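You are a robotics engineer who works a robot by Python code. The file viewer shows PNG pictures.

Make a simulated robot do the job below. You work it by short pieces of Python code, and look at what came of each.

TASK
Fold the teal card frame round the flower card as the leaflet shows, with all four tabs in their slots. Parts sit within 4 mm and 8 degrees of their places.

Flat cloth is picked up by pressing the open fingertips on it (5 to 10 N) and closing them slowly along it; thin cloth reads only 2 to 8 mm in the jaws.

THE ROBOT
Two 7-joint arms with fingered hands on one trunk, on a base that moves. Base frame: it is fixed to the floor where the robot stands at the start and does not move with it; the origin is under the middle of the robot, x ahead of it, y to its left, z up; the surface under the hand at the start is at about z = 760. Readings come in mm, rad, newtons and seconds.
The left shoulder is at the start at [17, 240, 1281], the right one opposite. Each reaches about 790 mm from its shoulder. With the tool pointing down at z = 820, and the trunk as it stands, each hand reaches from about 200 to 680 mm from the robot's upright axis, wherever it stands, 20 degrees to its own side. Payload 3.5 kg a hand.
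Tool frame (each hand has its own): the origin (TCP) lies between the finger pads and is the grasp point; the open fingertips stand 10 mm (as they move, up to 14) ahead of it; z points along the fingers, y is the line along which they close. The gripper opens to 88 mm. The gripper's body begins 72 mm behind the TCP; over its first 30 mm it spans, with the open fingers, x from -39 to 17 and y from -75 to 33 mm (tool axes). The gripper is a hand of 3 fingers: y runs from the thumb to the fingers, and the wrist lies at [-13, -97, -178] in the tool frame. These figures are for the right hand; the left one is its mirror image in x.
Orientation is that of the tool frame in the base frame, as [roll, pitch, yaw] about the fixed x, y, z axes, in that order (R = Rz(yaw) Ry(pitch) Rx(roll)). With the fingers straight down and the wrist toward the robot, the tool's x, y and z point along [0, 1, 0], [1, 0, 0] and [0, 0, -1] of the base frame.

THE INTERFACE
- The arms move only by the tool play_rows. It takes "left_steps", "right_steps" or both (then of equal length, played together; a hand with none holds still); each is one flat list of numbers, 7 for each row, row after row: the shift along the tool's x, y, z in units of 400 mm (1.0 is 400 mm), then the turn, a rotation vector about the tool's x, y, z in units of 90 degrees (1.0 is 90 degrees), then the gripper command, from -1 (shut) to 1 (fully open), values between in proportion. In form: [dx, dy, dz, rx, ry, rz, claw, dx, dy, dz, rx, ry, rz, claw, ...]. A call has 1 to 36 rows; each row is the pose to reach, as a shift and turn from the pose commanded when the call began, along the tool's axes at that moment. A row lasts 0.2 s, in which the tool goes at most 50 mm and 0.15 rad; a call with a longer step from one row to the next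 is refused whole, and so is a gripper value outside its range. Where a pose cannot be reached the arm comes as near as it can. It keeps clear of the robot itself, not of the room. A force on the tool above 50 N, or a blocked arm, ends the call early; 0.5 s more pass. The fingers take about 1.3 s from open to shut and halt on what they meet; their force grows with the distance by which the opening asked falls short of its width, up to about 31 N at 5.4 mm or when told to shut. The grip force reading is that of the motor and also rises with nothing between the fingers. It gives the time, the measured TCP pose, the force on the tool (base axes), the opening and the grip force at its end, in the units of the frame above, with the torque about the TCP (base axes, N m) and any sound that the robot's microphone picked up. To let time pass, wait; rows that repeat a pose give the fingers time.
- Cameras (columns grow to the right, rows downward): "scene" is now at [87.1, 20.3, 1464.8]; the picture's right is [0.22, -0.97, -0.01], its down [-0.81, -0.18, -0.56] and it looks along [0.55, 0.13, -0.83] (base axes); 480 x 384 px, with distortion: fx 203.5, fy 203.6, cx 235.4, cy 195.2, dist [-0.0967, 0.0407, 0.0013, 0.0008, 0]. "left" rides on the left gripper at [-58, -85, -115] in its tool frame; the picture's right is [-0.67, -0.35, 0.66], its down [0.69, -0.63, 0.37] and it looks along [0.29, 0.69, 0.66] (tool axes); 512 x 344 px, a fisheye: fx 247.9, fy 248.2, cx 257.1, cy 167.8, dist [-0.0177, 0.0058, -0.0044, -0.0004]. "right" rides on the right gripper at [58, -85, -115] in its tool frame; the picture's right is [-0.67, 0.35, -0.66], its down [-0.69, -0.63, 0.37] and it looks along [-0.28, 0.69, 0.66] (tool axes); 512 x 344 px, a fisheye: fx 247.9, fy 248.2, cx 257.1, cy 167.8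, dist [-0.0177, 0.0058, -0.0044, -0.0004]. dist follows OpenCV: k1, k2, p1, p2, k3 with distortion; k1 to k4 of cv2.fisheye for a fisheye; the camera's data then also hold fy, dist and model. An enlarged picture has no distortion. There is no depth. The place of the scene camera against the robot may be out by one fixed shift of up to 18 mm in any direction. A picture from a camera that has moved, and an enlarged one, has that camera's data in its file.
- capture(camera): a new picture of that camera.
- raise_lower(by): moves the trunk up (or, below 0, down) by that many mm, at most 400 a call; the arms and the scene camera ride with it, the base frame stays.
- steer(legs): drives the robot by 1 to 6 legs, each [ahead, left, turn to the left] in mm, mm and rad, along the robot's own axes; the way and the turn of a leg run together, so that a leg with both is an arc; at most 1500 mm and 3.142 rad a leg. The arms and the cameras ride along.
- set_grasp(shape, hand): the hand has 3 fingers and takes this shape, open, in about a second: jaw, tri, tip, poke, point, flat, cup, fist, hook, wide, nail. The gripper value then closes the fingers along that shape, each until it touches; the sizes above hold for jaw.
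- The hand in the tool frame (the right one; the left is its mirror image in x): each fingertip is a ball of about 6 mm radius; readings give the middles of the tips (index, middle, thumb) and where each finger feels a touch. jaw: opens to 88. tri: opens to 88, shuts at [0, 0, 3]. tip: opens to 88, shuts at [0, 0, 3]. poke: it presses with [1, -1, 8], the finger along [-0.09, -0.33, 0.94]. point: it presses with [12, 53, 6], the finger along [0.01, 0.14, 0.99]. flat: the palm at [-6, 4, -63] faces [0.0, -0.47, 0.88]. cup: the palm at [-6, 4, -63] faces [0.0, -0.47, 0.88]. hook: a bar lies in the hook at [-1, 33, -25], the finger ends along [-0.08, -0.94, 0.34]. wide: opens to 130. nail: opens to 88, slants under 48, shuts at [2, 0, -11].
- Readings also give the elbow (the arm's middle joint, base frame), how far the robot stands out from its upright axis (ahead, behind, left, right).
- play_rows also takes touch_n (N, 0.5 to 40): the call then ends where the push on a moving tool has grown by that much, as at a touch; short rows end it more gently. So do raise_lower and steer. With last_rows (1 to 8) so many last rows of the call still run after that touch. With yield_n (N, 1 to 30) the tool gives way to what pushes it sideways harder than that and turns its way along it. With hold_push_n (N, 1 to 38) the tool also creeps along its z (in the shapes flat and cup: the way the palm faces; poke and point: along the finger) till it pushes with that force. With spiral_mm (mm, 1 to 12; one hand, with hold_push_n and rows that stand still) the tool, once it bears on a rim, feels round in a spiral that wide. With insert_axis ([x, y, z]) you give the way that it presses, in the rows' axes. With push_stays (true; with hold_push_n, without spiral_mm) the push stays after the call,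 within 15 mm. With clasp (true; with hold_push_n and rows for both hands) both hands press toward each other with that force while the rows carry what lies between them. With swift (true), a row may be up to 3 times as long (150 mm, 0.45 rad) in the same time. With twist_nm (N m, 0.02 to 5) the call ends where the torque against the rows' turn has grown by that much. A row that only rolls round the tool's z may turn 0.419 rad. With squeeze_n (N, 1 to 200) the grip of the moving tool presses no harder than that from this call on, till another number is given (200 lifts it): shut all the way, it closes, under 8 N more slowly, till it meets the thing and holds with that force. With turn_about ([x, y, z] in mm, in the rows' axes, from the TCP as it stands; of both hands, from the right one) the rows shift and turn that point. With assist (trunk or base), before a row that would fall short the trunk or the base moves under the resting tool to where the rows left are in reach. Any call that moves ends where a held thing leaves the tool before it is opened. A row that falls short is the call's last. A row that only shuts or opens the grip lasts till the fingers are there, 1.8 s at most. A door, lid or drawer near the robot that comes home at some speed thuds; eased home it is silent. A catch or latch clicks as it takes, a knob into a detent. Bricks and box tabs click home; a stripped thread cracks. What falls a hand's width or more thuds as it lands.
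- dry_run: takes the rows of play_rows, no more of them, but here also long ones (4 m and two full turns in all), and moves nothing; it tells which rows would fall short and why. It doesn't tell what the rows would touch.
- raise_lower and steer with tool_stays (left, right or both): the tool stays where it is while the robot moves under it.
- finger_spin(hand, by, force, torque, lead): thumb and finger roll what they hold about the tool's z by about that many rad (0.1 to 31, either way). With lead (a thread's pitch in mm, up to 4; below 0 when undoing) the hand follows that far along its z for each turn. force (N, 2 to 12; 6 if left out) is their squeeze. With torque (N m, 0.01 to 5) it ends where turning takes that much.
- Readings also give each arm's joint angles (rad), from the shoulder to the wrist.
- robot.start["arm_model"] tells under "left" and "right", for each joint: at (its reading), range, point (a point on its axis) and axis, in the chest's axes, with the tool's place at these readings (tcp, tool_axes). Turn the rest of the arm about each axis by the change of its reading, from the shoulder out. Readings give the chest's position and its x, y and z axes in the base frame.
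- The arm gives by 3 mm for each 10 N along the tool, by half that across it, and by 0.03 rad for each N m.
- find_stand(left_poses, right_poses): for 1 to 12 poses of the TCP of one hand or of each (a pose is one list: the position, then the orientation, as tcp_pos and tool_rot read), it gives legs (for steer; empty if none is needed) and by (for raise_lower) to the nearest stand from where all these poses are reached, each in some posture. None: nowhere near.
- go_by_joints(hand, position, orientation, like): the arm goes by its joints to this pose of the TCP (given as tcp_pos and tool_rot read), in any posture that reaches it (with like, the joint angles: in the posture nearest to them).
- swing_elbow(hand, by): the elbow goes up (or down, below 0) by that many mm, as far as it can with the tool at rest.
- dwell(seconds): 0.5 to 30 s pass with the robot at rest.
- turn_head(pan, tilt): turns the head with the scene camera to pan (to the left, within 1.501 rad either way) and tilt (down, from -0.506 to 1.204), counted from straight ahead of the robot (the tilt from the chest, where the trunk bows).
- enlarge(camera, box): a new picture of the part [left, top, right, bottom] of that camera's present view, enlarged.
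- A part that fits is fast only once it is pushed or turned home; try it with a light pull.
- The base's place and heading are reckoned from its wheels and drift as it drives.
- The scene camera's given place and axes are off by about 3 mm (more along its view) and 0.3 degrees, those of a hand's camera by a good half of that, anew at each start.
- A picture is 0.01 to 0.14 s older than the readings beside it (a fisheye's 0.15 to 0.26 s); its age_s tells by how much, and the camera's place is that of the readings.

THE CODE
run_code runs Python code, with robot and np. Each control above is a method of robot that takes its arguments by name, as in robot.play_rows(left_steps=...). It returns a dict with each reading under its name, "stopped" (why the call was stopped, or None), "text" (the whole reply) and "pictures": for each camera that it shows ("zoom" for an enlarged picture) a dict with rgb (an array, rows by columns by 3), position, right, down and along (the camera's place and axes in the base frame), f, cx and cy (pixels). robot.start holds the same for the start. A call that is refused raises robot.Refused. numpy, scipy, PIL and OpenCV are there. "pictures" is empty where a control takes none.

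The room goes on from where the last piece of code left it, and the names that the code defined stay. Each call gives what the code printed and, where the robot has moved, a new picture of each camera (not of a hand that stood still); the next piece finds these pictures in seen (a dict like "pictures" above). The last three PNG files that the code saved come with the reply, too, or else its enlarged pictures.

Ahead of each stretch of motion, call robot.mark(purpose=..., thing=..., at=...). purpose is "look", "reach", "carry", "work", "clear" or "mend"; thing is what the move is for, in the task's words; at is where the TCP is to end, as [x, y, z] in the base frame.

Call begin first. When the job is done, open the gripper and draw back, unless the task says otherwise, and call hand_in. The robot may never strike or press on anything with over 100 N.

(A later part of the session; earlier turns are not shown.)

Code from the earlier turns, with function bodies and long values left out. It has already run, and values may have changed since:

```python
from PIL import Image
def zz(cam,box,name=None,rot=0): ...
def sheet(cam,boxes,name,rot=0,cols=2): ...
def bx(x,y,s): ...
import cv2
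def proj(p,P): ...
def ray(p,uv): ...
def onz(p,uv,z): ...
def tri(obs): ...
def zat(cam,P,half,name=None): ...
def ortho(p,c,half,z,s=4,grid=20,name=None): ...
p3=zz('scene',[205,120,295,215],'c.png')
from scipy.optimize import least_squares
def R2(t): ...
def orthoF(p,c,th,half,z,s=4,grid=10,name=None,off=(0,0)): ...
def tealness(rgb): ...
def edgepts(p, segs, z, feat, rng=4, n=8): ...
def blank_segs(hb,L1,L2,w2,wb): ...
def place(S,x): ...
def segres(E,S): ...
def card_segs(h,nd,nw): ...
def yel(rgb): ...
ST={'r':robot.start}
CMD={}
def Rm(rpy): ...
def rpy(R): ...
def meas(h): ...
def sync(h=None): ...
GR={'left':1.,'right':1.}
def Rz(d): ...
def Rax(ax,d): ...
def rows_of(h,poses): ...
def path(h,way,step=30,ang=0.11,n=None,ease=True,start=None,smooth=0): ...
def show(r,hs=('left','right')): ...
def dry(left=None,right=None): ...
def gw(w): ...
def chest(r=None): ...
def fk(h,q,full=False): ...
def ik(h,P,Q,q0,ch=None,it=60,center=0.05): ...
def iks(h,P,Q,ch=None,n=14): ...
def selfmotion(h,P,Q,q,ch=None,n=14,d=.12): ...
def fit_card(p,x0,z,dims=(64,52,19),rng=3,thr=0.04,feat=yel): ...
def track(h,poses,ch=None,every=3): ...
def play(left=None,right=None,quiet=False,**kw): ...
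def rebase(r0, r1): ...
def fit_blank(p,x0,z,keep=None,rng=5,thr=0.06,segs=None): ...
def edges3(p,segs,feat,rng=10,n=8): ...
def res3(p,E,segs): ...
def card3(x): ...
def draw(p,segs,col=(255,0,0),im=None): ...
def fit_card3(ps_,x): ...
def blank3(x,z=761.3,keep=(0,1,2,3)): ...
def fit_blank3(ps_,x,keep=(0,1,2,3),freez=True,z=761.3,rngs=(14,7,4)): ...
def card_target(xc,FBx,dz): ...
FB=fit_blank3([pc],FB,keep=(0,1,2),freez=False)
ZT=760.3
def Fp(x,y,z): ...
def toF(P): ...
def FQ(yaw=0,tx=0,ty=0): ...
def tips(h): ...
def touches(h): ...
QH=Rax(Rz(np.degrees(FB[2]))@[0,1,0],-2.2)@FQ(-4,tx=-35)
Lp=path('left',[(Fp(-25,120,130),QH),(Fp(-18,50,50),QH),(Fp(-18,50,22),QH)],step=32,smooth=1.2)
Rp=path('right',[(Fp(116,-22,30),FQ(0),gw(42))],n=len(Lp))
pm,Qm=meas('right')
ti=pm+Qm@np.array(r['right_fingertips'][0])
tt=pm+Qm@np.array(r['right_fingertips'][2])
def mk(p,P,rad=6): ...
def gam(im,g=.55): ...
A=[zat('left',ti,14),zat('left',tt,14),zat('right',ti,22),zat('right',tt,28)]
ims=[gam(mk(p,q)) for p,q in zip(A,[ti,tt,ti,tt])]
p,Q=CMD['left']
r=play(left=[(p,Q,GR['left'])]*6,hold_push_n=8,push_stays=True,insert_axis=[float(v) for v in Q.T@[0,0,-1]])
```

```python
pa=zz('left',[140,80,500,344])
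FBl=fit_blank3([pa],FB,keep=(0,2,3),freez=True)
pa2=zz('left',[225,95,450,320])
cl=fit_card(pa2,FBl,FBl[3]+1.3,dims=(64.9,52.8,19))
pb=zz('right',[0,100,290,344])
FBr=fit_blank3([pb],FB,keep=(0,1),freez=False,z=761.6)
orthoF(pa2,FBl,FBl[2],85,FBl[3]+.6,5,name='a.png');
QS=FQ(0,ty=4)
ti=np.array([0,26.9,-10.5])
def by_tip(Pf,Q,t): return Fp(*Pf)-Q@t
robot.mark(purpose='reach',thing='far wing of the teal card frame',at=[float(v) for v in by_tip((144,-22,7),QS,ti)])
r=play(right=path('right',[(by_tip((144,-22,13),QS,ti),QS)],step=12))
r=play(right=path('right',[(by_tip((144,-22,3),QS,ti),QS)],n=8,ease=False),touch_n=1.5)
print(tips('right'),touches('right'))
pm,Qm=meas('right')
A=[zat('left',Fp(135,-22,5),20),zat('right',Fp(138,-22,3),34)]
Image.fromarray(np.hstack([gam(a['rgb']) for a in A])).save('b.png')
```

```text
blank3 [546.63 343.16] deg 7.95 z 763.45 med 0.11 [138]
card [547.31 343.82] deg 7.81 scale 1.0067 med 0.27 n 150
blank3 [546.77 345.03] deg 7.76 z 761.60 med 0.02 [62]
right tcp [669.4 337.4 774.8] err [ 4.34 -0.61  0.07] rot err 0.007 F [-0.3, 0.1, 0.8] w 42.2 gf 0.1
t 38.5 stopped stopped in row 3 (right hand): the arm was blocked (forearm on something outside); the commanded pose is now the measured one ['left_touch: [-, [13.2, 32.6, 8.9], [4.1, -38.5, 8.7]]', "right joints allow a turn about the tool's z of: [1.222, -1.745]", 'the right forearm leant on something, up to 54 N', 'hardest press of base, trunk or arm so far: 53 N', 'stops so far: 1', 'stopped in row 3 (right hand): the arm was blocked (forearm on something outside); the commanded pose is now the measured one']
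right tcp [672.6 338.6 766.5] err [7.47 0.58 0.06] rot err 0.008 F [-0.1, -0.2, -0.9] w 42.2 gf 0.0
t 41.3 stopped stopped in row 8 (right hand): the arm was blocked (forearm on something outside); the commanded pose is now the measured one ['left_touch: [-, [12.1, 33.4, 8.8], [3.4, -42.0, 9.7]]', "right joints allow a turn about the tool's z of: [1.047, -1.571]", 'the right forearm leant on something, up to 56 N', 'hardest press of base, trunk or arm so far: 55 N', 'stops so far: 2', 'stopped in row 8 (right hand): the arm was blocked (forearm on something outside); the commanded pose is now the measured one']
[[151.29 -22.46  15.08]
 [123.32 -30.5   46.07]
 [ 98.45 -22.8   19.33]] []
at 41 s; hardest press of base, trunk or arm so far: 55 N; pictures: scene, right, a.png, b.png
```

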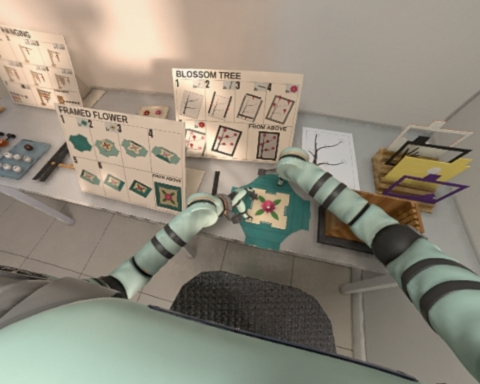

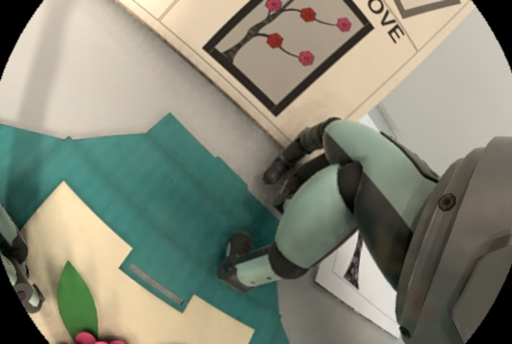

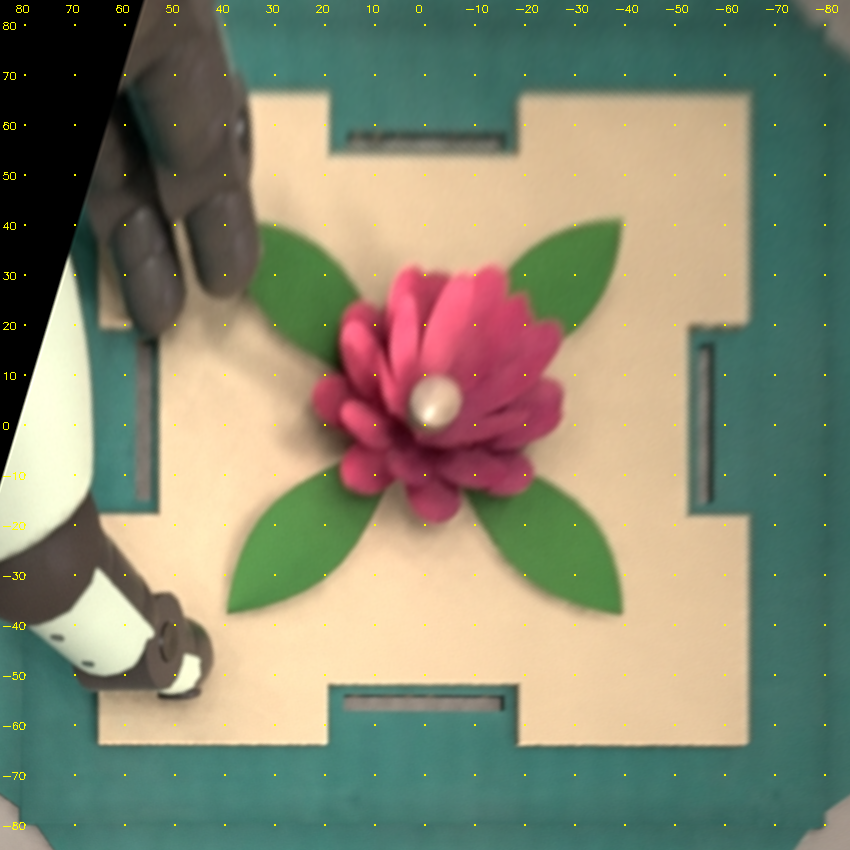

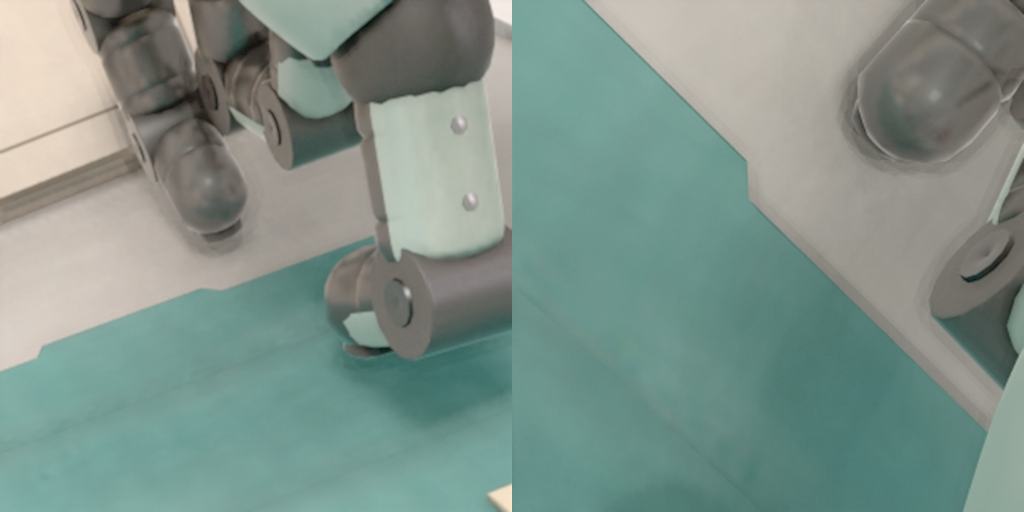

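```python
sync('right')
r=ST['r'];print(r['right_elbow'],r['right_joint angles'],r['chest position'],r['robot x, y, heading'])
ps3=zz('scene',[300,170,440,282],'a.png')
def armpts(h,q=None,ch=None):
    cp,cR=ch or chest();P,Q,pts,_=fk(h,ST['r'][h+'_joint angles'] if q is None else q,True);return cp+pts@cR.T
print(np.array([toF(p) for p in armpts('right')]))
for P in [(498.44,146.17,924.35),(585.1,164.27,918.48),(608.54,-24.39,915.15),(517.8,-32.08,924.45)]: print(toF(np.array(P)+[2.4,4,0]))
pm,Qm=meas('right')
for t in selfmotion('right',pm,Qm,r['right_joint angles'],n=7): print(t[0],'m %.2f'%t[2],toF(t[3][3]),toF(t[3][4]))
```

```text
[438.1, 69.3, 980.8] [0.892, 0.265, -0.916, 1.253, 0.686, -1.429, 1.452] [123.8, 287.6, 1179.8] [120.9, 285.0, 0.139]
[[-388.99 -172.59  416.38]
 [-372.83 -237.8   421.75]
 [-308.86 -251.44  359.57]
 [-148.26 -257.28  220.04]
 [ -78.71 -195.53  196.8 ]
 [  35.21  -38.06  191.34]
 [  65.77  -37.62  145.63]]
[ -72.07 -185.64  164.05]
[  16.25 -179.55  158.18]
[  13.69 -369.64  154.85]
[ -77.25 -364.87  164.15]
[ 1.08  0.36 -1.24  1.24  0.86 -1.31  1.64] m 0.76 [-114.68 -267.36  265.92] [ -51.82 -203.37  232.1 ]
[ 0.99  0.32 -1.08  1.23  0.78 -1.37  1.55] m 0.72 [-130.42 -263.02  242.28] [ -64.16 -199.98  213.57]
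[ 1.18  0.39 -1.41  1.24  0.93 -1.24  1.73] m 0.79 [-100.53 -266.62  290.94] [ -40.74 -202.78  251.69]
[ 1.29  0.4  -1.57  1.24  1.   -1.15  1.81] m 0.80 [ -88.48 -260.84  316.39] [ -31.32 -198.26  271.61]
[ 0.82  0.18 -0.77  1.22  0.59 -1.45  1.34] m 0.58 [-163.78 -240.46  203.2 ] [ -90.36 -182.27  182.85]
[ 1.39  0.39 -1.74  1.24  1.05 -1.06  1.89] m 0.79 [ -78.98 -250.23  341.36] [ -23.88 -189.96  291.15]
[ 0.76  0.1  -0.62  1.22  0.48 -1.47  1.23] m 0.50 [-180.25 -223.29  188.97] [-103.34 -168.75  171.62]
[ 1.49  0.36 -1.91  1.24  1.11 -0.96  1.96] m 0.66 [ -72.35 -235.14  364.98] [ -18.69 -178.15  309.65]
[ 0.71  0.01 -0.48  1.22  0.37 -1.46  1.11] m 0.41 [-195.63 -203.38  178.99] [-115.47 -153.05  163.73]
[ 1.59  0.31 -2.07  1.23  1.15 -0.85  2.03] m 0.49 [ -68.88 -216.07  386.39] [ -15.97 -163.2   326.43]
[ 0.67 -0.08 -0.34  1.21  0.25 -1.45  0.99] m 0.32 [-209.44 -181.68  173.34] [-126.38 -135.91  159.26]
[ 0.64 -0.18 -0.2   1.21  0.13 -1.42  0.87] m 0.22 [-221.32 -159.07  171.9 ] [-135.79 -118.04  158.12]
[ 0.63 -0.27 -0.06  1.21  0.02 -1.38  0.75] m 0.13 [-231.07 -136.37  174.38] [-143.5  -100.07  160.07]
[ 0.63 -0.37  0.08  1.21 -0.1  -1.33  0.64] m 0.03 [-238.55 -114.3   180.35] [-149.42  -82.6   164.8 ]
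at 41 s; hardest press of base, trunk or arm so far: 55 N; pictures: a.png
```

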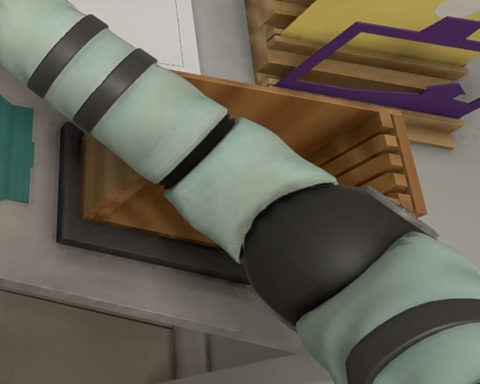

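```python
print('box base corner then',R2(-np.radians(8.1))@(onz(p3,[136,354],760)[0][:2]-onz(p3,[117,323],761)[0][:2]),'now',R2(-FB[2])@(onz(ps3,[58,243],760)[0][:2]-onz(ps3,[32,201],761)[0][:2]))
_play=play
def play(left=None,right=None,quiet=False,expect=False,**kw):
    r=_play(left=left,right=right,quiet=quiet,**kw)
    if r['stopped'] and 'measured one' in r['stopped']: 
        for h,v in (('left',left),('right',right)):
            if v: sync(h)
    if not quiet: print('box clearance %.0f'%boxclear())
    if r['stopped'] and not (expect and 'as much as was asked' in r['stopped']): raise RuntimeError('STOP: '+r['stopped'])
    return r
BOX0=np.array([-80,-372,0]);BOX1=np.array([20,-178,165])
def boxclear(q=None,h='right'):
    P=np.array([toF0(p) for p in armpts(h,q)]);pts=np.vstack([np.linspace(P[i],P[i+1],12) for i in (2,3,4,5)])
    return np.min(np.linalg.norm(np.maximum(0,np.maximum(BOX0-pts,pts-BOX1)),axis=1))-42
FB0=FB.copy()
def toF0(P): P=np.array(P,float); return np.r_[R2(-FB0[2])@(P[:2]-FB0[:2]),P[2]-ZT]
robot.mark(purpose='mend',thing='right forearm off the wooden box',at=[float(v) for v in meas('right')[0]])
r=robot.swing_elbow(hand='right',by=90);ST['r']=r;sync('right')
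show(r);print(r['right_elbow'],r['right_joint angles'],boxclear(),tips('right'))
```

```text
box base corner then [-34.88 -23.75] now [-35.82 -25.36]
left tcp [521.5 390.1 775.3] err [-0.6 -1.9  1.7] rot err 0.004 F [-3.1, -0.6, 8.8] w 56.7 gf 0.0
right tcp [671.3 337.6 768. ] err [0. 0. 0.] rot err 0.000 F [0.9, -0.5, 0.5] w 42.2 gf 0.1
t 42.6 stopped None ['left_touch: [-, [12.5, 34.6, 10.0], [4.5, -40.4, 9.0]]', 'hardest press of base, trunk or arm so far: 55 N', 'stops so far: 2']
[491.4, 67.2, 1069.1] [1.257, 0.414, -1.52, 1.274, 0.974, -1.199, 1.805] 41.03987850659925 [[149.86 -23.38  16.61]
 [121.84 -31.39  47.55]
 [ 97.02 -23.56  20.81]]
at 43 s; hardest press of base, trunk or arm so far: 55 N; pictures: scene
```

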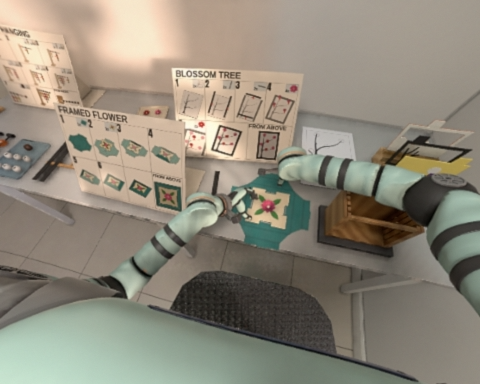

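```python
pa=zz('left',[140,80,500,344])
FBl=fit_blank3([pa],FBl,keep=(0,2,3),freez=True)
pa2=zz('left',[225,95,450,320])
cl=fit_card(pa2,FBl,FBl[3]+1.3,dims=(64.9,52.8,19))
pb=zz('right',[0,80,290,344])
FBr=fit_blank3([pb],FBr,keep=(0,1),freez=True,z=761.6)
FB=FBr.copy()
robot.mark(purpose='reach',thing='far wing of the teal card frame',at=[float(v) for v in by_tip((143,-22,7),QS,ti)])
r=play(right=path('right',[(by_tip((143,-22,12),QS,ti),QS),(by_tip((143,-22,3),QS,ti),QS)],step=1.8,ease=False),touch_n=1.5,expect=True)
print(tips('right'),touches('right'),r['right_elbow'])
def peek(Pf,hl=20,hr=34,name='b.png'):
    A=[zat('left',Fp(*Pf),hl),zat('right',Fp(*Pf),hr)]
    Image.fromarray(np.hstack([gam(a['rgb'],.7) for a in A])).save(name);return A
A=peek((137,-22,4))
```

```text
blank3 [547.73 342.94] deg 7.27 z 762.88 med 0.13 [135]
card [547.89 343.32] deg 6.87 scale 1.0058 med 0.40 n 146
blank3 [546.94 345.09] deg 7.06 z 761.27 med 0.02 [63]
right tcp [663.8 337.2 758. ] err [-0.45  0.13  0.  ] rot err 0.006 F [0.3, 0.0, 0.0] w 42.2 gf 0.1
t 45.1 stopped stopped in row 10 (right hand): the force on the tool changed by as much as was asked; the commanded pose now lies on the row's line, as far along as the tool got ['left_touch: [-, [11.1, 34.8, 9.4], [3.9, -35.7, 8.2]]', "right joints allow a turn about the tool's z of: [1.047, -0.698]", 'hardest press of base, trunk or arm so far: 55 N', 'stops so far: 2', "stopped in row 10 (right hand): the force on the tool changed by as much as was asked; the commanded pose now lies on the row's line, as far along as the tool got"]
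box clearance 34
[[142.57 -21.8    6.3 ]
 [115.03 -30.22  37.58]
 [ 89.79 -22.92  11.09]] [] [491.6, 68.0, 1062.9]
at 45 s; hardest press of base, trunk or arm so far: 55 N; pictures: scene, right, b.png
```

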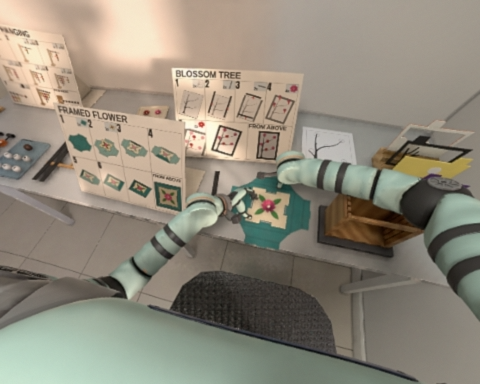

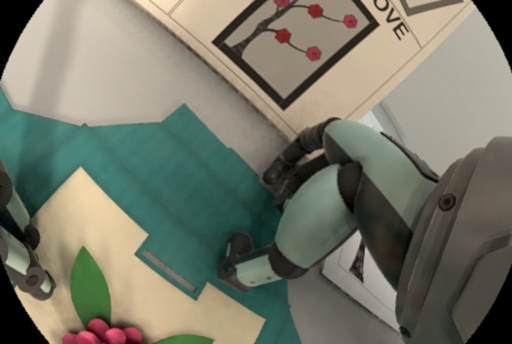

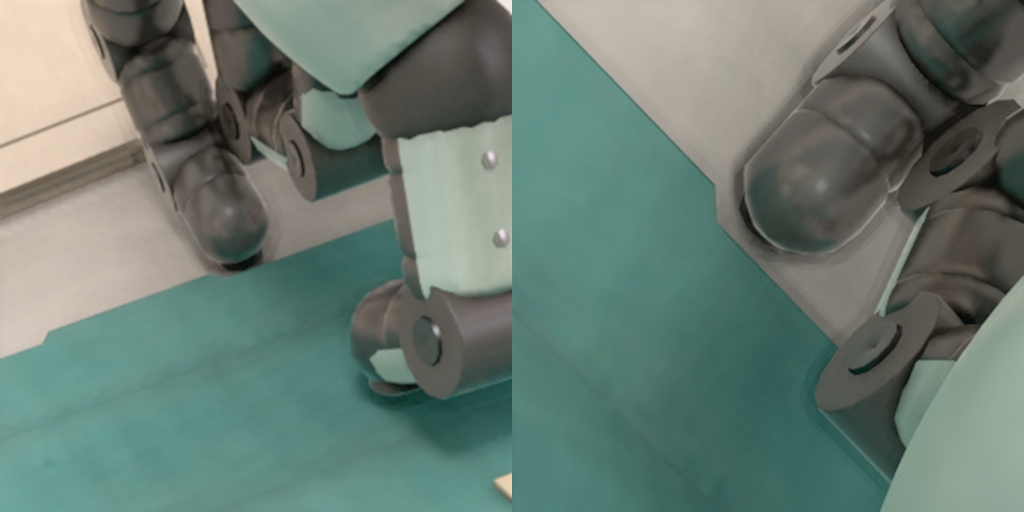

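```python
def Fv(x,y,z): return np.r_[R2(FB[2])@[x,y],z]
def forceF(h): return R2(-FB[2])@np.array(ST['r'][h+'_contact_force'][:2]),ST['r'][h+'_contact_force'][2]
robot.mark(purpose='work',thing='far wing of the teal card frame',at=[float(v) for v in Fp(60,-15,20)])
p,Q=CMD['right'];g=GR['right']
r=play(right=[(p,Q,g)]*2+[(p+Fv(-k,0,0),Q,g) for k in (1,2,3,4,5,5.5)],hold_push_n=2.5)
print(tips('right'),touches('right'),forceF('right'),forceF('left'),r['right_fingertips'])
A=peek((135,-22,4))
```

```text
right tcp [658.  336.9 756.4] err [0. 0. 0.] rot err 0.000 F [2.0, 0.5, 2.4] w 43.0 gf 0.1
t 47.2 stopped None ['left_touch: [-, [11.3, 32.8, 9.9], [0.9, -34.5, 9.9]]', 'right_touch: [[1.6, 25.7, -4.5], -, -]', "right joints allow a turn about the tool's z of: [1.047, -0.698]", 'hardest press of base, trunk or arm so far: 55 N', 'stops so far: 2']
box clearance 32
[[138.83 -21.61   5.98]
 [109.06 -29.81  35.98]
 [ 83.94 -22.45   9.39]] [[135.12 -19.75  -1.09]] (array([2.05, 0.25]), 2.4) (array([1.66, 1.2 ]), 8.5) [[-0.3, 28.9, -11.8], [-7.9, -2.9, -39.8], [-0.2, -26.1, -11.6]]
at 47 s; hardest press of base, trunk or arm so far: 55 N; pictures: scene, right, b.png
```

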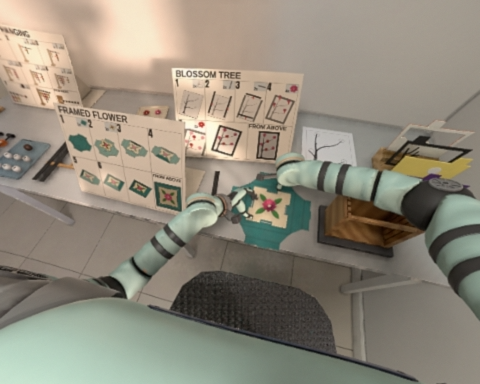

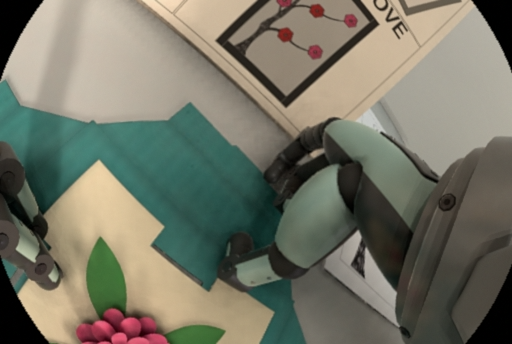

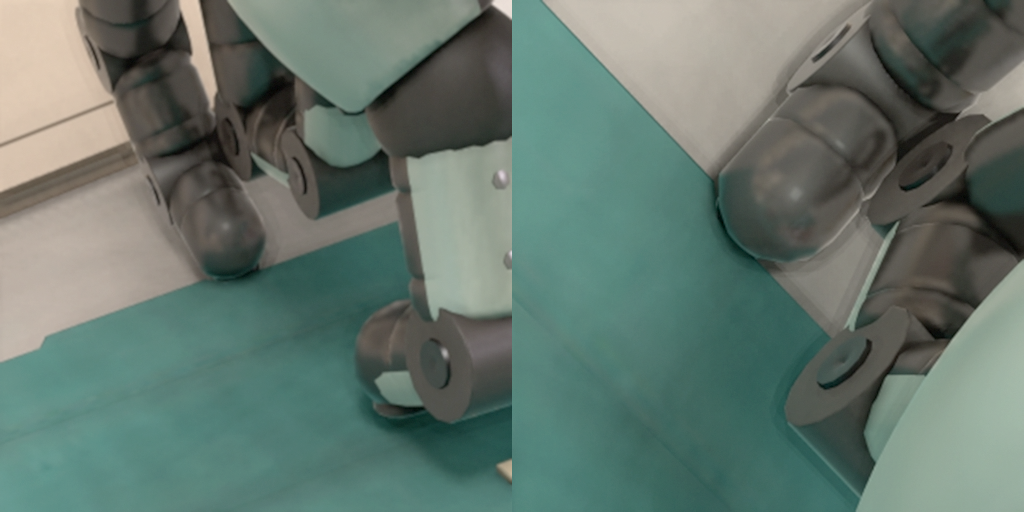

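```python
pa=zz('left',[140,80,500,344])
FBl2=fit_blank3([pa],FBl,keep=(0,2,3),freez=True)
pa2=zz('left',[225,95,450,320])
cl2=fit_card(pa2,cl,FBl[3]+1.3,dims=(64.9,52.8,19),rng=5)
pb=zz('right',[0,80,290,344])
FBr2=fit_blank3([pb],FBr,keep=(0,1),freez=True,z=761.6)
orthoF(pa2,FBl2,FBl2[2],85,FBl2[3]+.6,5,name='a.png');
print(ST['r']['text'])
pm,Qm=meas('right');tw=pm+Qm@np.array(ST['r']['right_fingertips'][0])
A=[zat('left',tw-[0,0,4],10),zat('right',tw-[0,0,4],16)]
Image.fromarray(np.hstack([gam(a['rgb'],.6) for a in A])).save('b.png')
```

```text
blank3 [546.58 343.8 ] deg 7.09 z 762.12 med 0.12 [129]
card [550.37 343.46] deg 5.69 scale 1.0027 med 0.44 n 143
blank3 [547.38 344.39] deg 6.61 z 760.59 med 0.01 [53]
clock: 47.2
left_tcp_pos: [523.2, 390.4, 774.4]
left_tool_rot: [3.045, 0.612, 1.599]
left_contact_force: [1.5, 1.4, 8.5]
left_still pressing with: 8
left_ft_torque: [-0.04, 0.14, 0.03]
left_gripper_width: 56.1
left_grasp_force: 0.0
left_shape: jaw
left_fingertips: [[-4.9, 33.2, 4.1], [9.5, 33.1, 3.6], [-2.8, -33.0, 2.6]]
left_touch: [-, [11.3, 32.8, 9.9], [0.9, -34.5, 9.9]]
left_joint angles: [0.094, 0.309, -0.485, 1.909, 0.613, -0.958, 0.944]
left_elbow: [145.4, 609.0, 885.8]
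right_tcp_pos: [658.0, 336.9, 756.4]
right_tool_rot: [-3.076, -0.003, 1.711]
right_contact_force: [2.0, 0.5, 2.4]
right_ft_torque: [0.02, -0.09, 0.01]
right_gripper_width: 43.0
right_grasp_force: 0.1
right_shape: nail
right_fingertips: [[-0.3, 28.9, -11.8], [-7.9, -2.9, -39.8], [-0.2, -26.1, -11.6]]
right_touch: [[1.6, 25.7, -4.5], -, -]
right_joint angles: [1.229, 0.412, -1.522, 1.3, 0.949, -1.218, 1.834]
right_elbow: [490.4, 64.8, 1059.8]
right joints allow a turn about the tool's z of: [1.047, -0.698]
trunk travel left (down, up): [-255.0, 199.0]
robot x, y, heading: [121.0, 284.9, 0.137]
stands out: [601.0, 263.0, 387.0, 341.0]
chest position: [124.0, 287.1, 1179.0]
chest axes: [[0.9849, 0.1356, -0.1079], [-0.1365, 0.9906, -0.0004], [0.1068, 0.0151, 0.9942]]
head pan, tilt: [0.223, 0.948]
hardest press of base, trunk or arm so far: 55 N
stops so far: 2
at 47 s; hardest press of base, trunk or arm so far: 55 N; pictures: a.png, b.png
```

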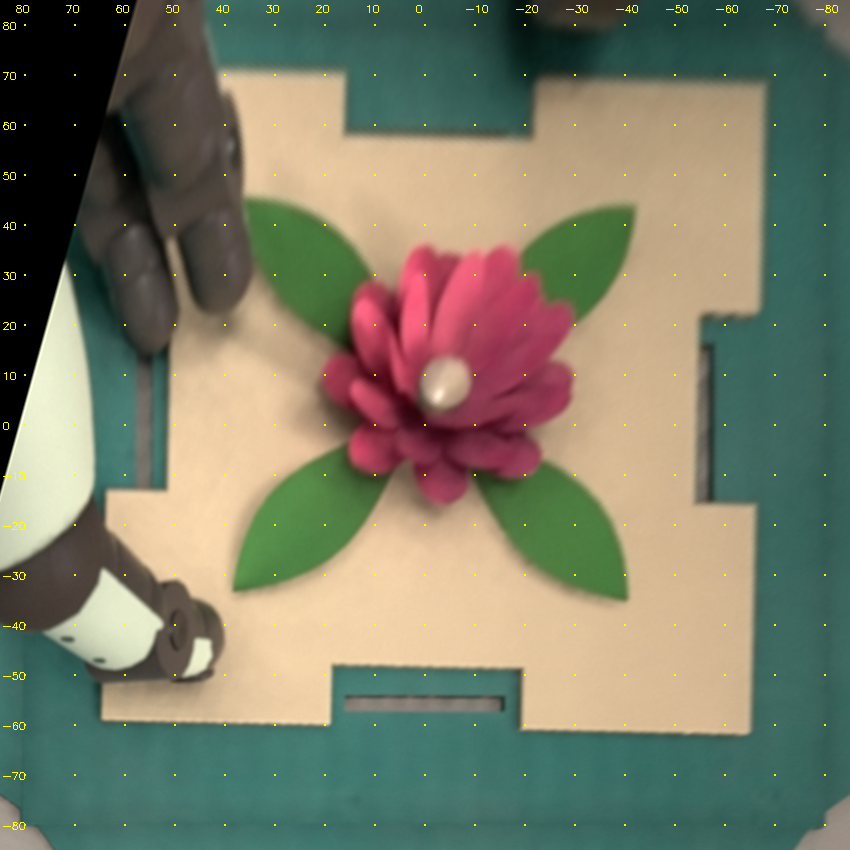

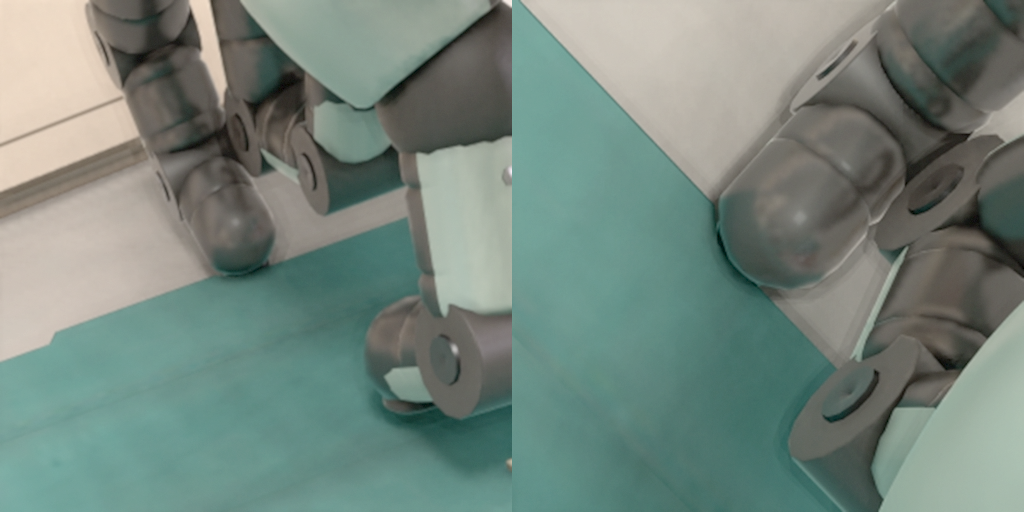

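```python
FB=np.r_[FBr2[:2],np.radians(6.75),761.3]
def Epos(a,b,L=21.8):
    a,b=np.radians([a,b]);return np.array([80+34*np.cos(a)+L*np.cos(a+b),0.65+34*np.sin(a)+L*np.sin(a+b)])
p,Q=CMD['right'];g=GR['right']
p_s=p+Fv(-1.5,0,0)
way=[(p_s,Q,g)]
for a,b in [(0,4),(0.5,9),(1,15),(1.5,21),(2,28),(3,35)]:
    d=Epos(a,b)-Epos(0,0);way.append((p_s+Fv(d[0]-min(1,b/15),0,d[1]),Q,g))
r=play(right=way,touch_n=5,expect=True)
print(tips('right'),touches('right'),forceF('right'),forceF('left'),r['right_fingertips'])
A=peek((115,0,10),45,80)
```

```text
right tcp [655.4 334.1 770.2] err [ 2.93 -2.14  1.48] rot err 0.004 F [6.6, -1.5, 1.1] w 42.9 gf 0.1
t 49.4 stopped stopped in row 7 (right hand): the force on the tool changed by as much as was asked; the commanded pose now lies on the row's line, as far along as the tool got ['left_touch: [-, [13.5, 33.3, 10.0], [5.4, -38.6, 7.5]]', 'right_touch: [[0.0, 25.4, -5.4], -, -]', "right joints allow a turn about the tool's z of: [1.222, -0.698]", 'hardest press of base, trunk or arm so far: 55 N', 'stops so far: 2', "stopped in row 7 (right hand): the force on the tool changed by as much as was asked; the commanded pose now lies on the row's line, as far along as the tool got"]
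box clearance 39
[[134.27 -22.51  19.64]
 [105.97 -30.89  49.79]
 [ 80.8  -23.6   23.21]] [[131.76 -22.45  13.6 ]] (array([ 6.38, -2.27]), 1.1) (array([-5.85,  0.79]), 8.6) [[-0.1, 27.5, -11.6], [-7.9, -2.9, -39.8], [-0.2, -26.1, -11.6]]
at 49 s; hardest press of base, trunk or arm so far: 55 N; pictures: scene, right, b.png
```

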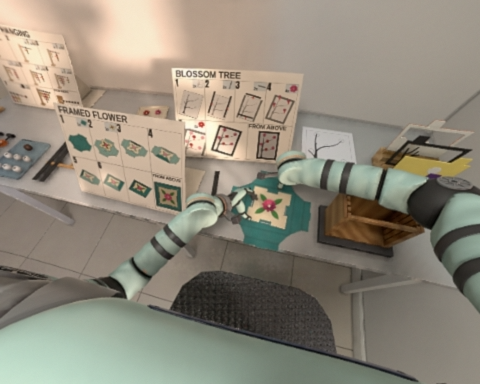

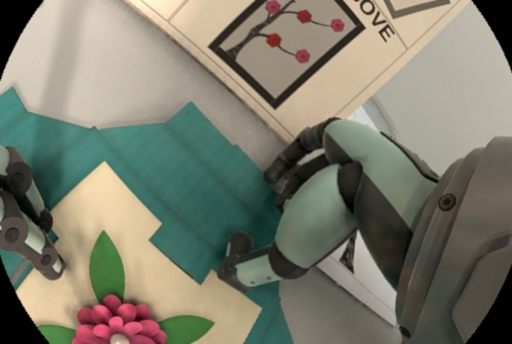

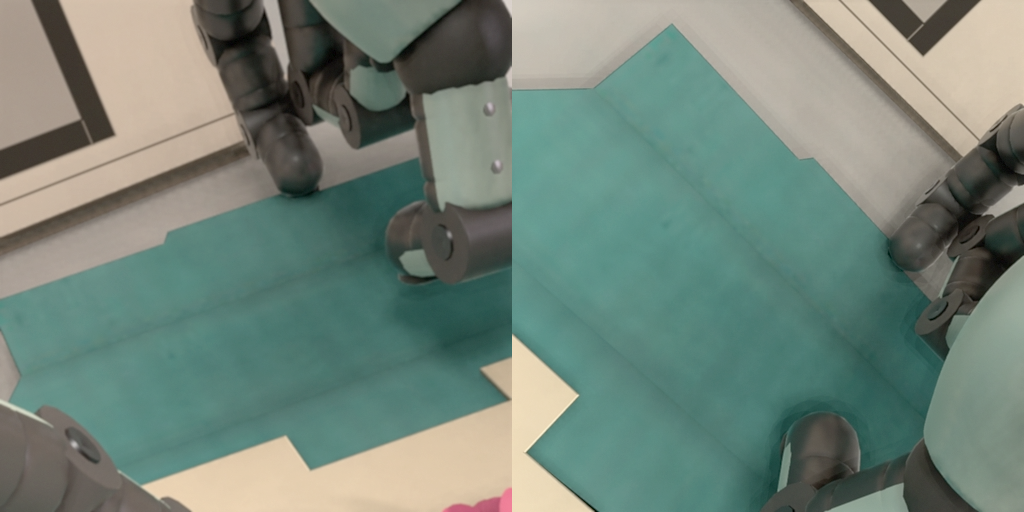

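```python
def wing_pts(k,a,b):
    ar,br=np.radians([a,a+b]);u1=np.array([np.cos(ar),np.sin(ar)]);u2=np.array([np.cos(br),np.sin(br)])
    H1=np.array([80.,0]);H2=H1+34.2*u1;E=H2+21.6*u2;T=H2+24.6*u2
    Rk=R2(k*np.pi/2)
    f=lambda uz,v: np.r_[Rk@[uz[0],v],uz[1]]
    return f,H1,H2,E,T
def wing_segs(k,a,b,ridge=False):
    f,H1,H2,E,T=wing_pts(k,a,b)
    S=[(f(E,-53.3),f(E,-16)),(f(E,16),f(E,53.3)),(f(H2,-53.3),f(E,-53.3)),(f(E,53.3),f(H2,53.3)),(f(H1,-77.5),f(H2,-53.3)),(f(H2,53.3),f(H1,77.5)),(f(T,-13),f(T,13))]
    if ridge: S+=[(f(H2,-53.3),f(H2,53.3)),(f(H1,-77.5),f(H1,77.5))]
    return S
def frame_segs(x,W,ks=(0,1,2,3),ridge=()):
    R=Rz(np.degrees(x[2]));t=np.r_[x[:2],x[3]]
    return [(R@a+t,R@b+t) for k in ks for a,b in wing_segs(k,*W[k],ridge=k in ridge)]
W={0:[0,0],1:[0,0],2:[0,0],3:[0,0]}
def fit_wing(p,x,k,ab,ks=(0,1,2,3),rngs=(16,8,4),name=None,ridge=(),fixpose=False,thr=.02):
    y=np.r_[x[:4],ab];y0=y.copy()
    def sg(y):
        Wk=dict(W);Wk[k]=y[4:6];return frame_segs(y,Wk,ks,ridge)
    w=np.array([.1,.1,10,.5,.001,.001])*([30,30,30,10,1,1] if fixpose else 1)
    for rng in rngs:
        E=edges3(p,sg(y),tealness(p['rgb']),rng);E=E[E[:,3]>thr]
        so=least_squares(lambda y: np.r_[res3(p,E,sg(y)),(y-y0)*w*.3],y,loss='cauchy',f_scale=.25);y=so.x
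    print('fit',y[:2],'deg %.2f z %.1f'%(np.degrees(y[2]),y[3]),'H1 %.1f H2 %.1f'%(y[4],y[5]),'med %.2f n %d'%(np.median(np.abs(so.fun)),len(E)))
    return y,draw(p,sg(y))
pa=zz('left',[140,60,500,344]);pb=zz('right',[0,60,290,344])
yl,i1=fit_wing(pa,np.r_[FBl2[:2]-[2,0],FBl2[2],762.3],0,[10,8],ks=(0,2,3))
yr,i2=fit_wing(pb,np.r_[FB[:2]-[2,0],FB[2],761],0,[10,8],ks=(0,1))
Image.fromarray(np.hstack([i1,i2])).save('a.png')
```

```text
fit [545.38 344.28] deg 5.94 z 762.0 H1 8.9 H2 9.7 med 0.06 n 151
fit [546.18 343.03] deg 5.58 z 760.7 H1 8.0 H2 11.1 med 0.03 n 69
at 49 s; hardest press of base, trunk or arm so far: 55 N; pictures: a.png
```

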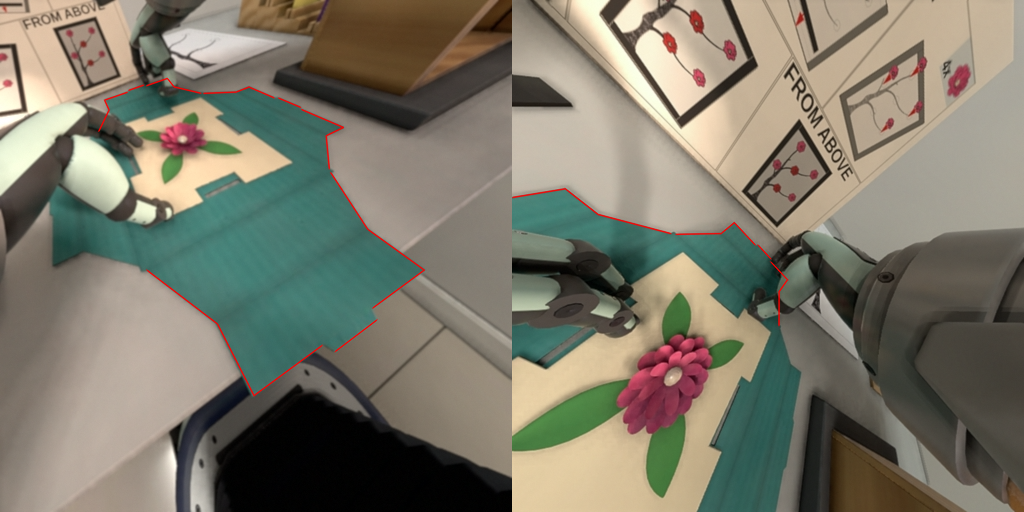

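```python
FBs=FB.copy()
def edge_rows(ab_list):
    out=[]
    for a,b in ab_list:
        d=Epos(a,b)-Epos(0,0);out.append((p_s+Fv(d[0]-1,0,d[1]),Q,g))
    return out
r=play(right=edge_rows([(6,32),(9,32),(12,34),(14,38),(16,43),(18,50)]),touch_n=4,expect=True)
print(tips('right'),touches('right'),forceF('right'),forceF('left'),r['right_fingertips'])
pa=zz('left',[140,40,500,344]);pb=zz('right',[0,60,290,344])
yl,i1=fit_wing(pa,yl,0,[20,35],ks=(0,2,3),rngs=(20,12,6,4))
pb=zat('right',Fp(105,20,15),95)
yr,i2=fit_wing(pb,yr,0,yl[4:],ks=(0,1),rngs=(24,12,6,4))
Image.fromarray(np.hstack([i1,i2])).save('a.png')
A=peek((115,0,20),45,80)
```

```text
right tcp [640.2 334.8 787.2] err [-0.13 -0.01  0.08] rot err 0.004 F [0.0, -0.1, -0.6] w 42.1 gf 0.0
t 51.2 stopped None ['left_touch: [-, -, [3.9, -32.1, 8.3]]', "right joints allow a turn about the tool's z of: [1.222, -0.873]", 'hardest press of base, trunk or arm so far: 55 N', 'stops so far: 2']
box clearance 53
[[118.73 -19.61  34.49]
 [ 91.11 -28.49  66.77]
 [ 65.83 -21.27  40.29]] [] (array([-0.01, -0.1 ]), -0.6) (array([0.59, 0.74]), 8.1) [[0.2, 27.1, -9.5], [-7.9, -2.9, -39.8], [-0.2, -26.1, -11.6]]
fit [554.39 342.92] deg 6.38 z 761.2 H1 -0.1 H2 100.7 med 0.18 n 157
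fit [548.32 347.36] deg 2.85 z 761.0 H1 11.3 H2 110.8 med 0.07 n 29
at 51 s; hardest press of base, trunk or arm so far: 55 N; pictures: scene, right, left, a.png, b.png
```

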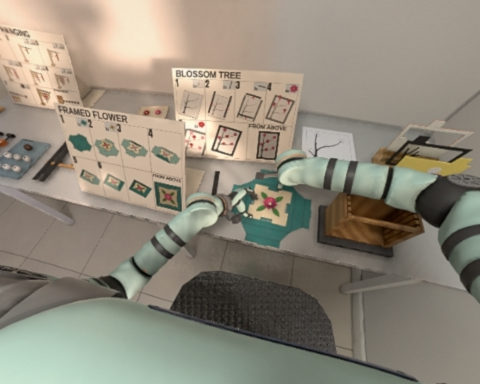

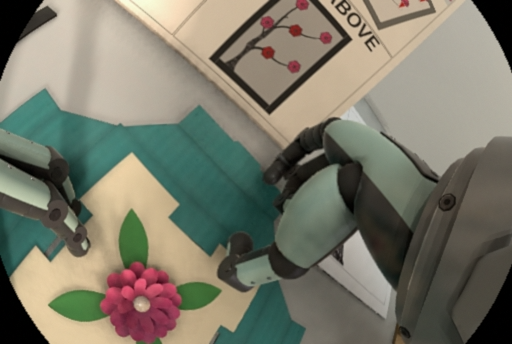

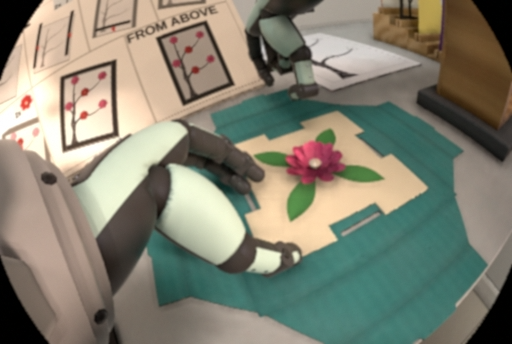

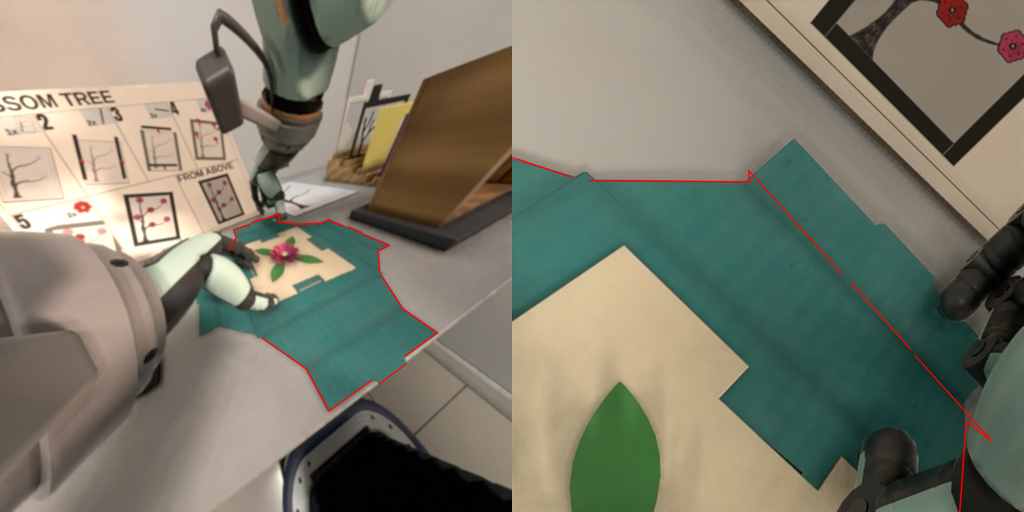

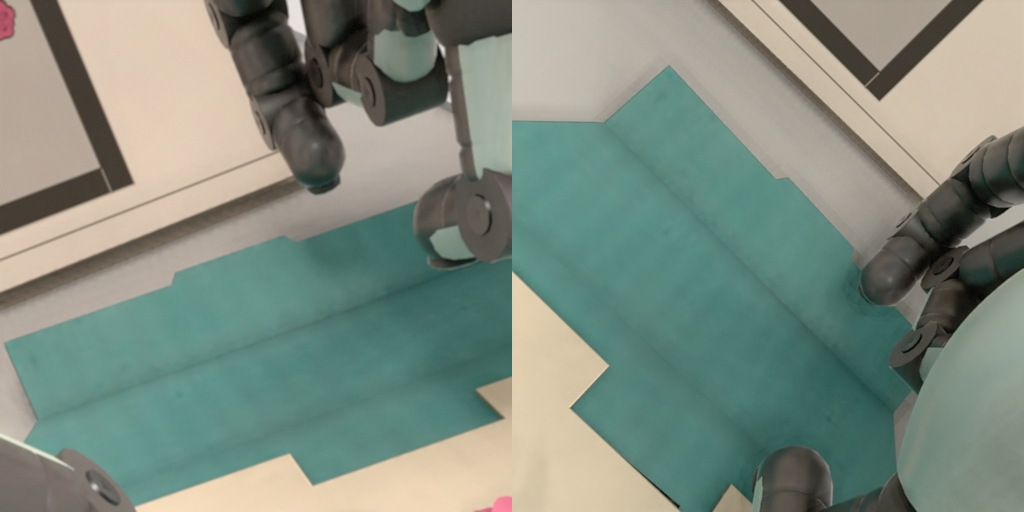

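```python
print(meas('left')[0],CMD['left'][0],tips('left'),touches('left'))
pa=zz('left',[190,80,500,344])
yl,i1=fit_wing(pa,yl,0,[5,20],ks=(0,2,3),rngs=(20,12,6,4))
pb=zat('right',Fp(90,40,5),125)
yr,i2=fit_wing(pb,np.r_[yl[:3],761],0,yl[4:],ks=(0,1),rngs=(24,12,6,4))
Image.fromarray(np.hstack([i1,i2])).save('a.png')
pa2=zz('left',[215,90,450,325])
orthoF(pa2,yl,yl[2],90,yl[3]+1.2,5,name='b.png');
```

```text
[521.9 389.8 774. ] [522.1 392.  773.6] [[ 12.94  40.55  15.62]
 [ 14.51  52.17   8.12]
 [-50.3   46.8    9.44]] [[-51.34  47.65   2.31]]
fit [554.26 342.97] deg 6.32 z 761.7 H1 0.5 H2 26.8 med 0.08 n 159
fit [553.7  342.79] deg 6.08 z 761.3 H1 1.7 H2 21.4 med 0.05 n 72
at 51 s; hardest press of base, trunk or arm so far: 55 N; pictures: a.png, b.png
```

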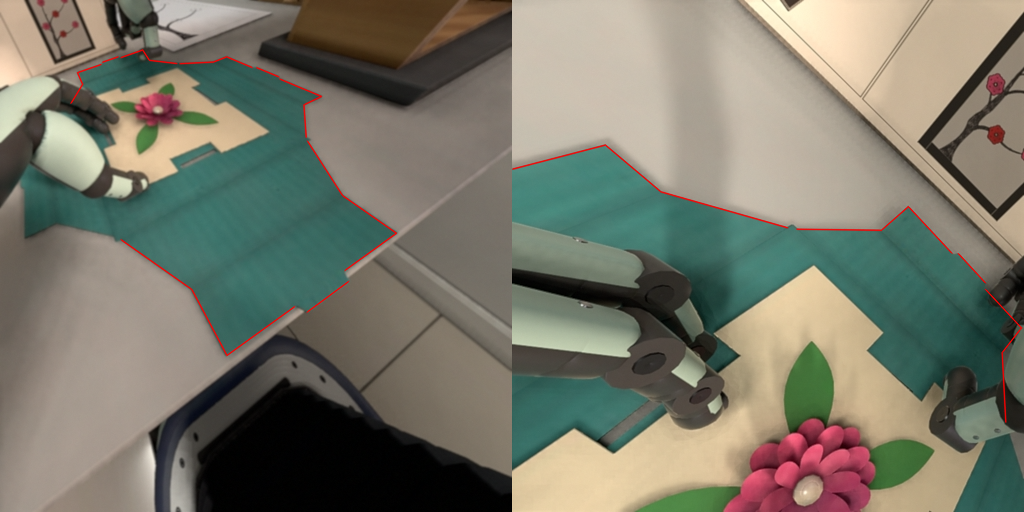

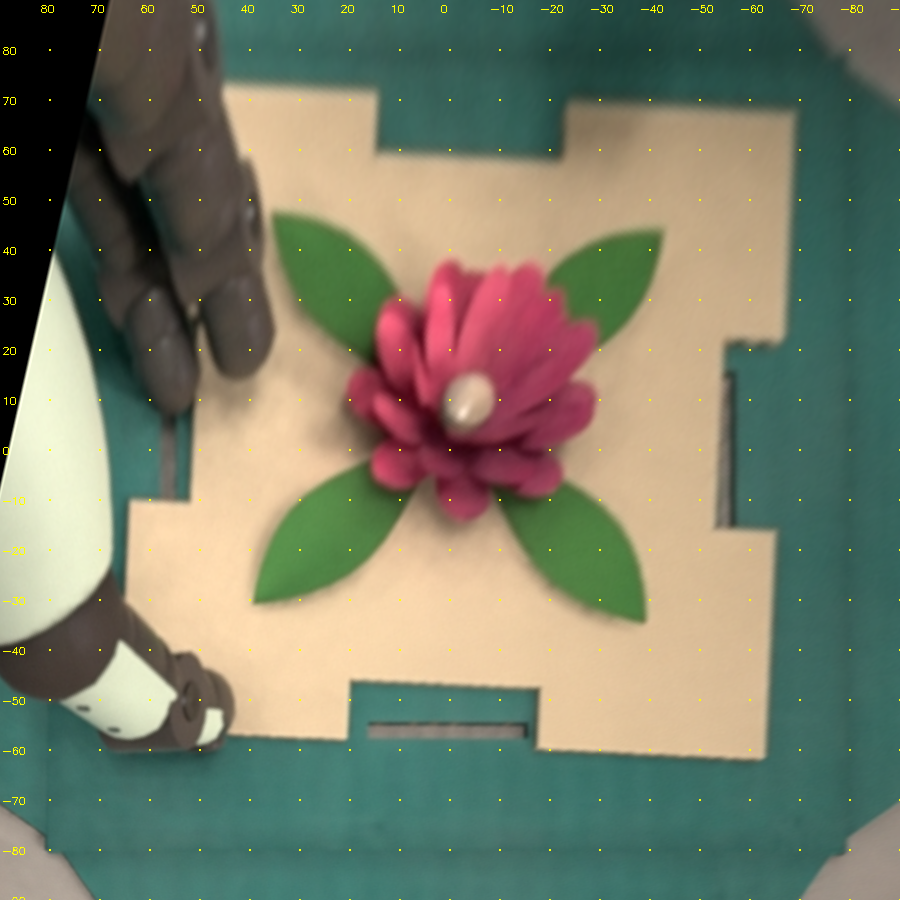

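```python
CAMD={'right':-np.array([1.6,1.45,-0.85]),'left':np.zeros(3)}
_zz=zz
def fixcam(p,cam):
    if cam in CAMD:
        p=dict(p);p['position']=p['position']+meas(cam)[1]@CAMD[cam]
    return p
def zz(cam,box,name=None,rot=0): return fixcam(_zz(cam,box,name,rot),cam)
pb=zat('right',Fp(90,40,5),125)
yr,i2=fit_wing(pb,np.r_[yr[:2]-[1.3,1.7],yr[2],760.3],0,yr[4:],ks=(0,1))
FB=yr[:4].copy();ZT=759.4
robot.mark(purpose='mend',thing='hold on the teal card frame',at=[float(v) for v in Fp(-10,72,12)])
sync('left');pL,QL_=CMD['left']
QH=Rax(Rz(np.degrees(FB[2]))@[0,1,0],-1.0)@FQ(-1,tx=-35)
tl=np.array([[-5.4,34.7,3.0],[8.6,33.6,3.1],[0.2,-34.7,2.6]])
pH=Fp(24,72.5,0)-QH@tl[1];print(toF(pH+QH@tl[2]),toF(pH+QH@tl[1]))
r=play(left=path('left',[(pL+[0,0,10],None),(pH+[0,0,17],QH),(pH+[0,0,13],QH)],step=9,smooth=.5))
print(tips('left'))
A=[zat('left',Fp(24,72,5),25),zat('left',Fp(-42,72,5),40)]
pm,Qm=meas('left');T=[pm+Qm@np.array(t) for t in r['left_fingertips']]
Image.fromarray(np.hstack([gam(mk(a,np.array(T)),.7) for a in A])).save('b.png')
pa=zz('left',[190,60,500,344])
yl,i1=fit_wing(pa,yl,0,yl[4:],ks=(0,2,3),rngs=(20,12,6,4))
```

```text
fit [552.47 340.95] deg 6.10 z 760.6 H1 1.7 H2 21.3 med 0.05 n 73
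[-44.51  66.88   3.35] [24.  72.5  0. ]
left tcp [534.7 407.1 776. ] err [-0.76 -0.13 -2.95] rot err 0.004 F [0.8, 0.3, 1.8] w 56.1 gf 0.1
t 52.7 stopped None ['left_touch: [-, [13.2, 34.2, 10.6], -]', "left joints allow a turn about the tool's z of: [0.524, -0.698]", 'hardest press of base, trunk or arm so far: 55 N', 'stops so far: 2']
box clearance 52
[[ 22.46  60.78  17.08]
 [ 23.47  72.43   9.52]
 [-45.21  67.01  14.54]]
fit [550.53 344.48] deg 6.63 z 763.2 H1 0.6 H2 25.4 med 0.13 n 164
at 53 s; hardest press of base, trunk or arm so far: 55 N; pictures: scene, left, b.png
```

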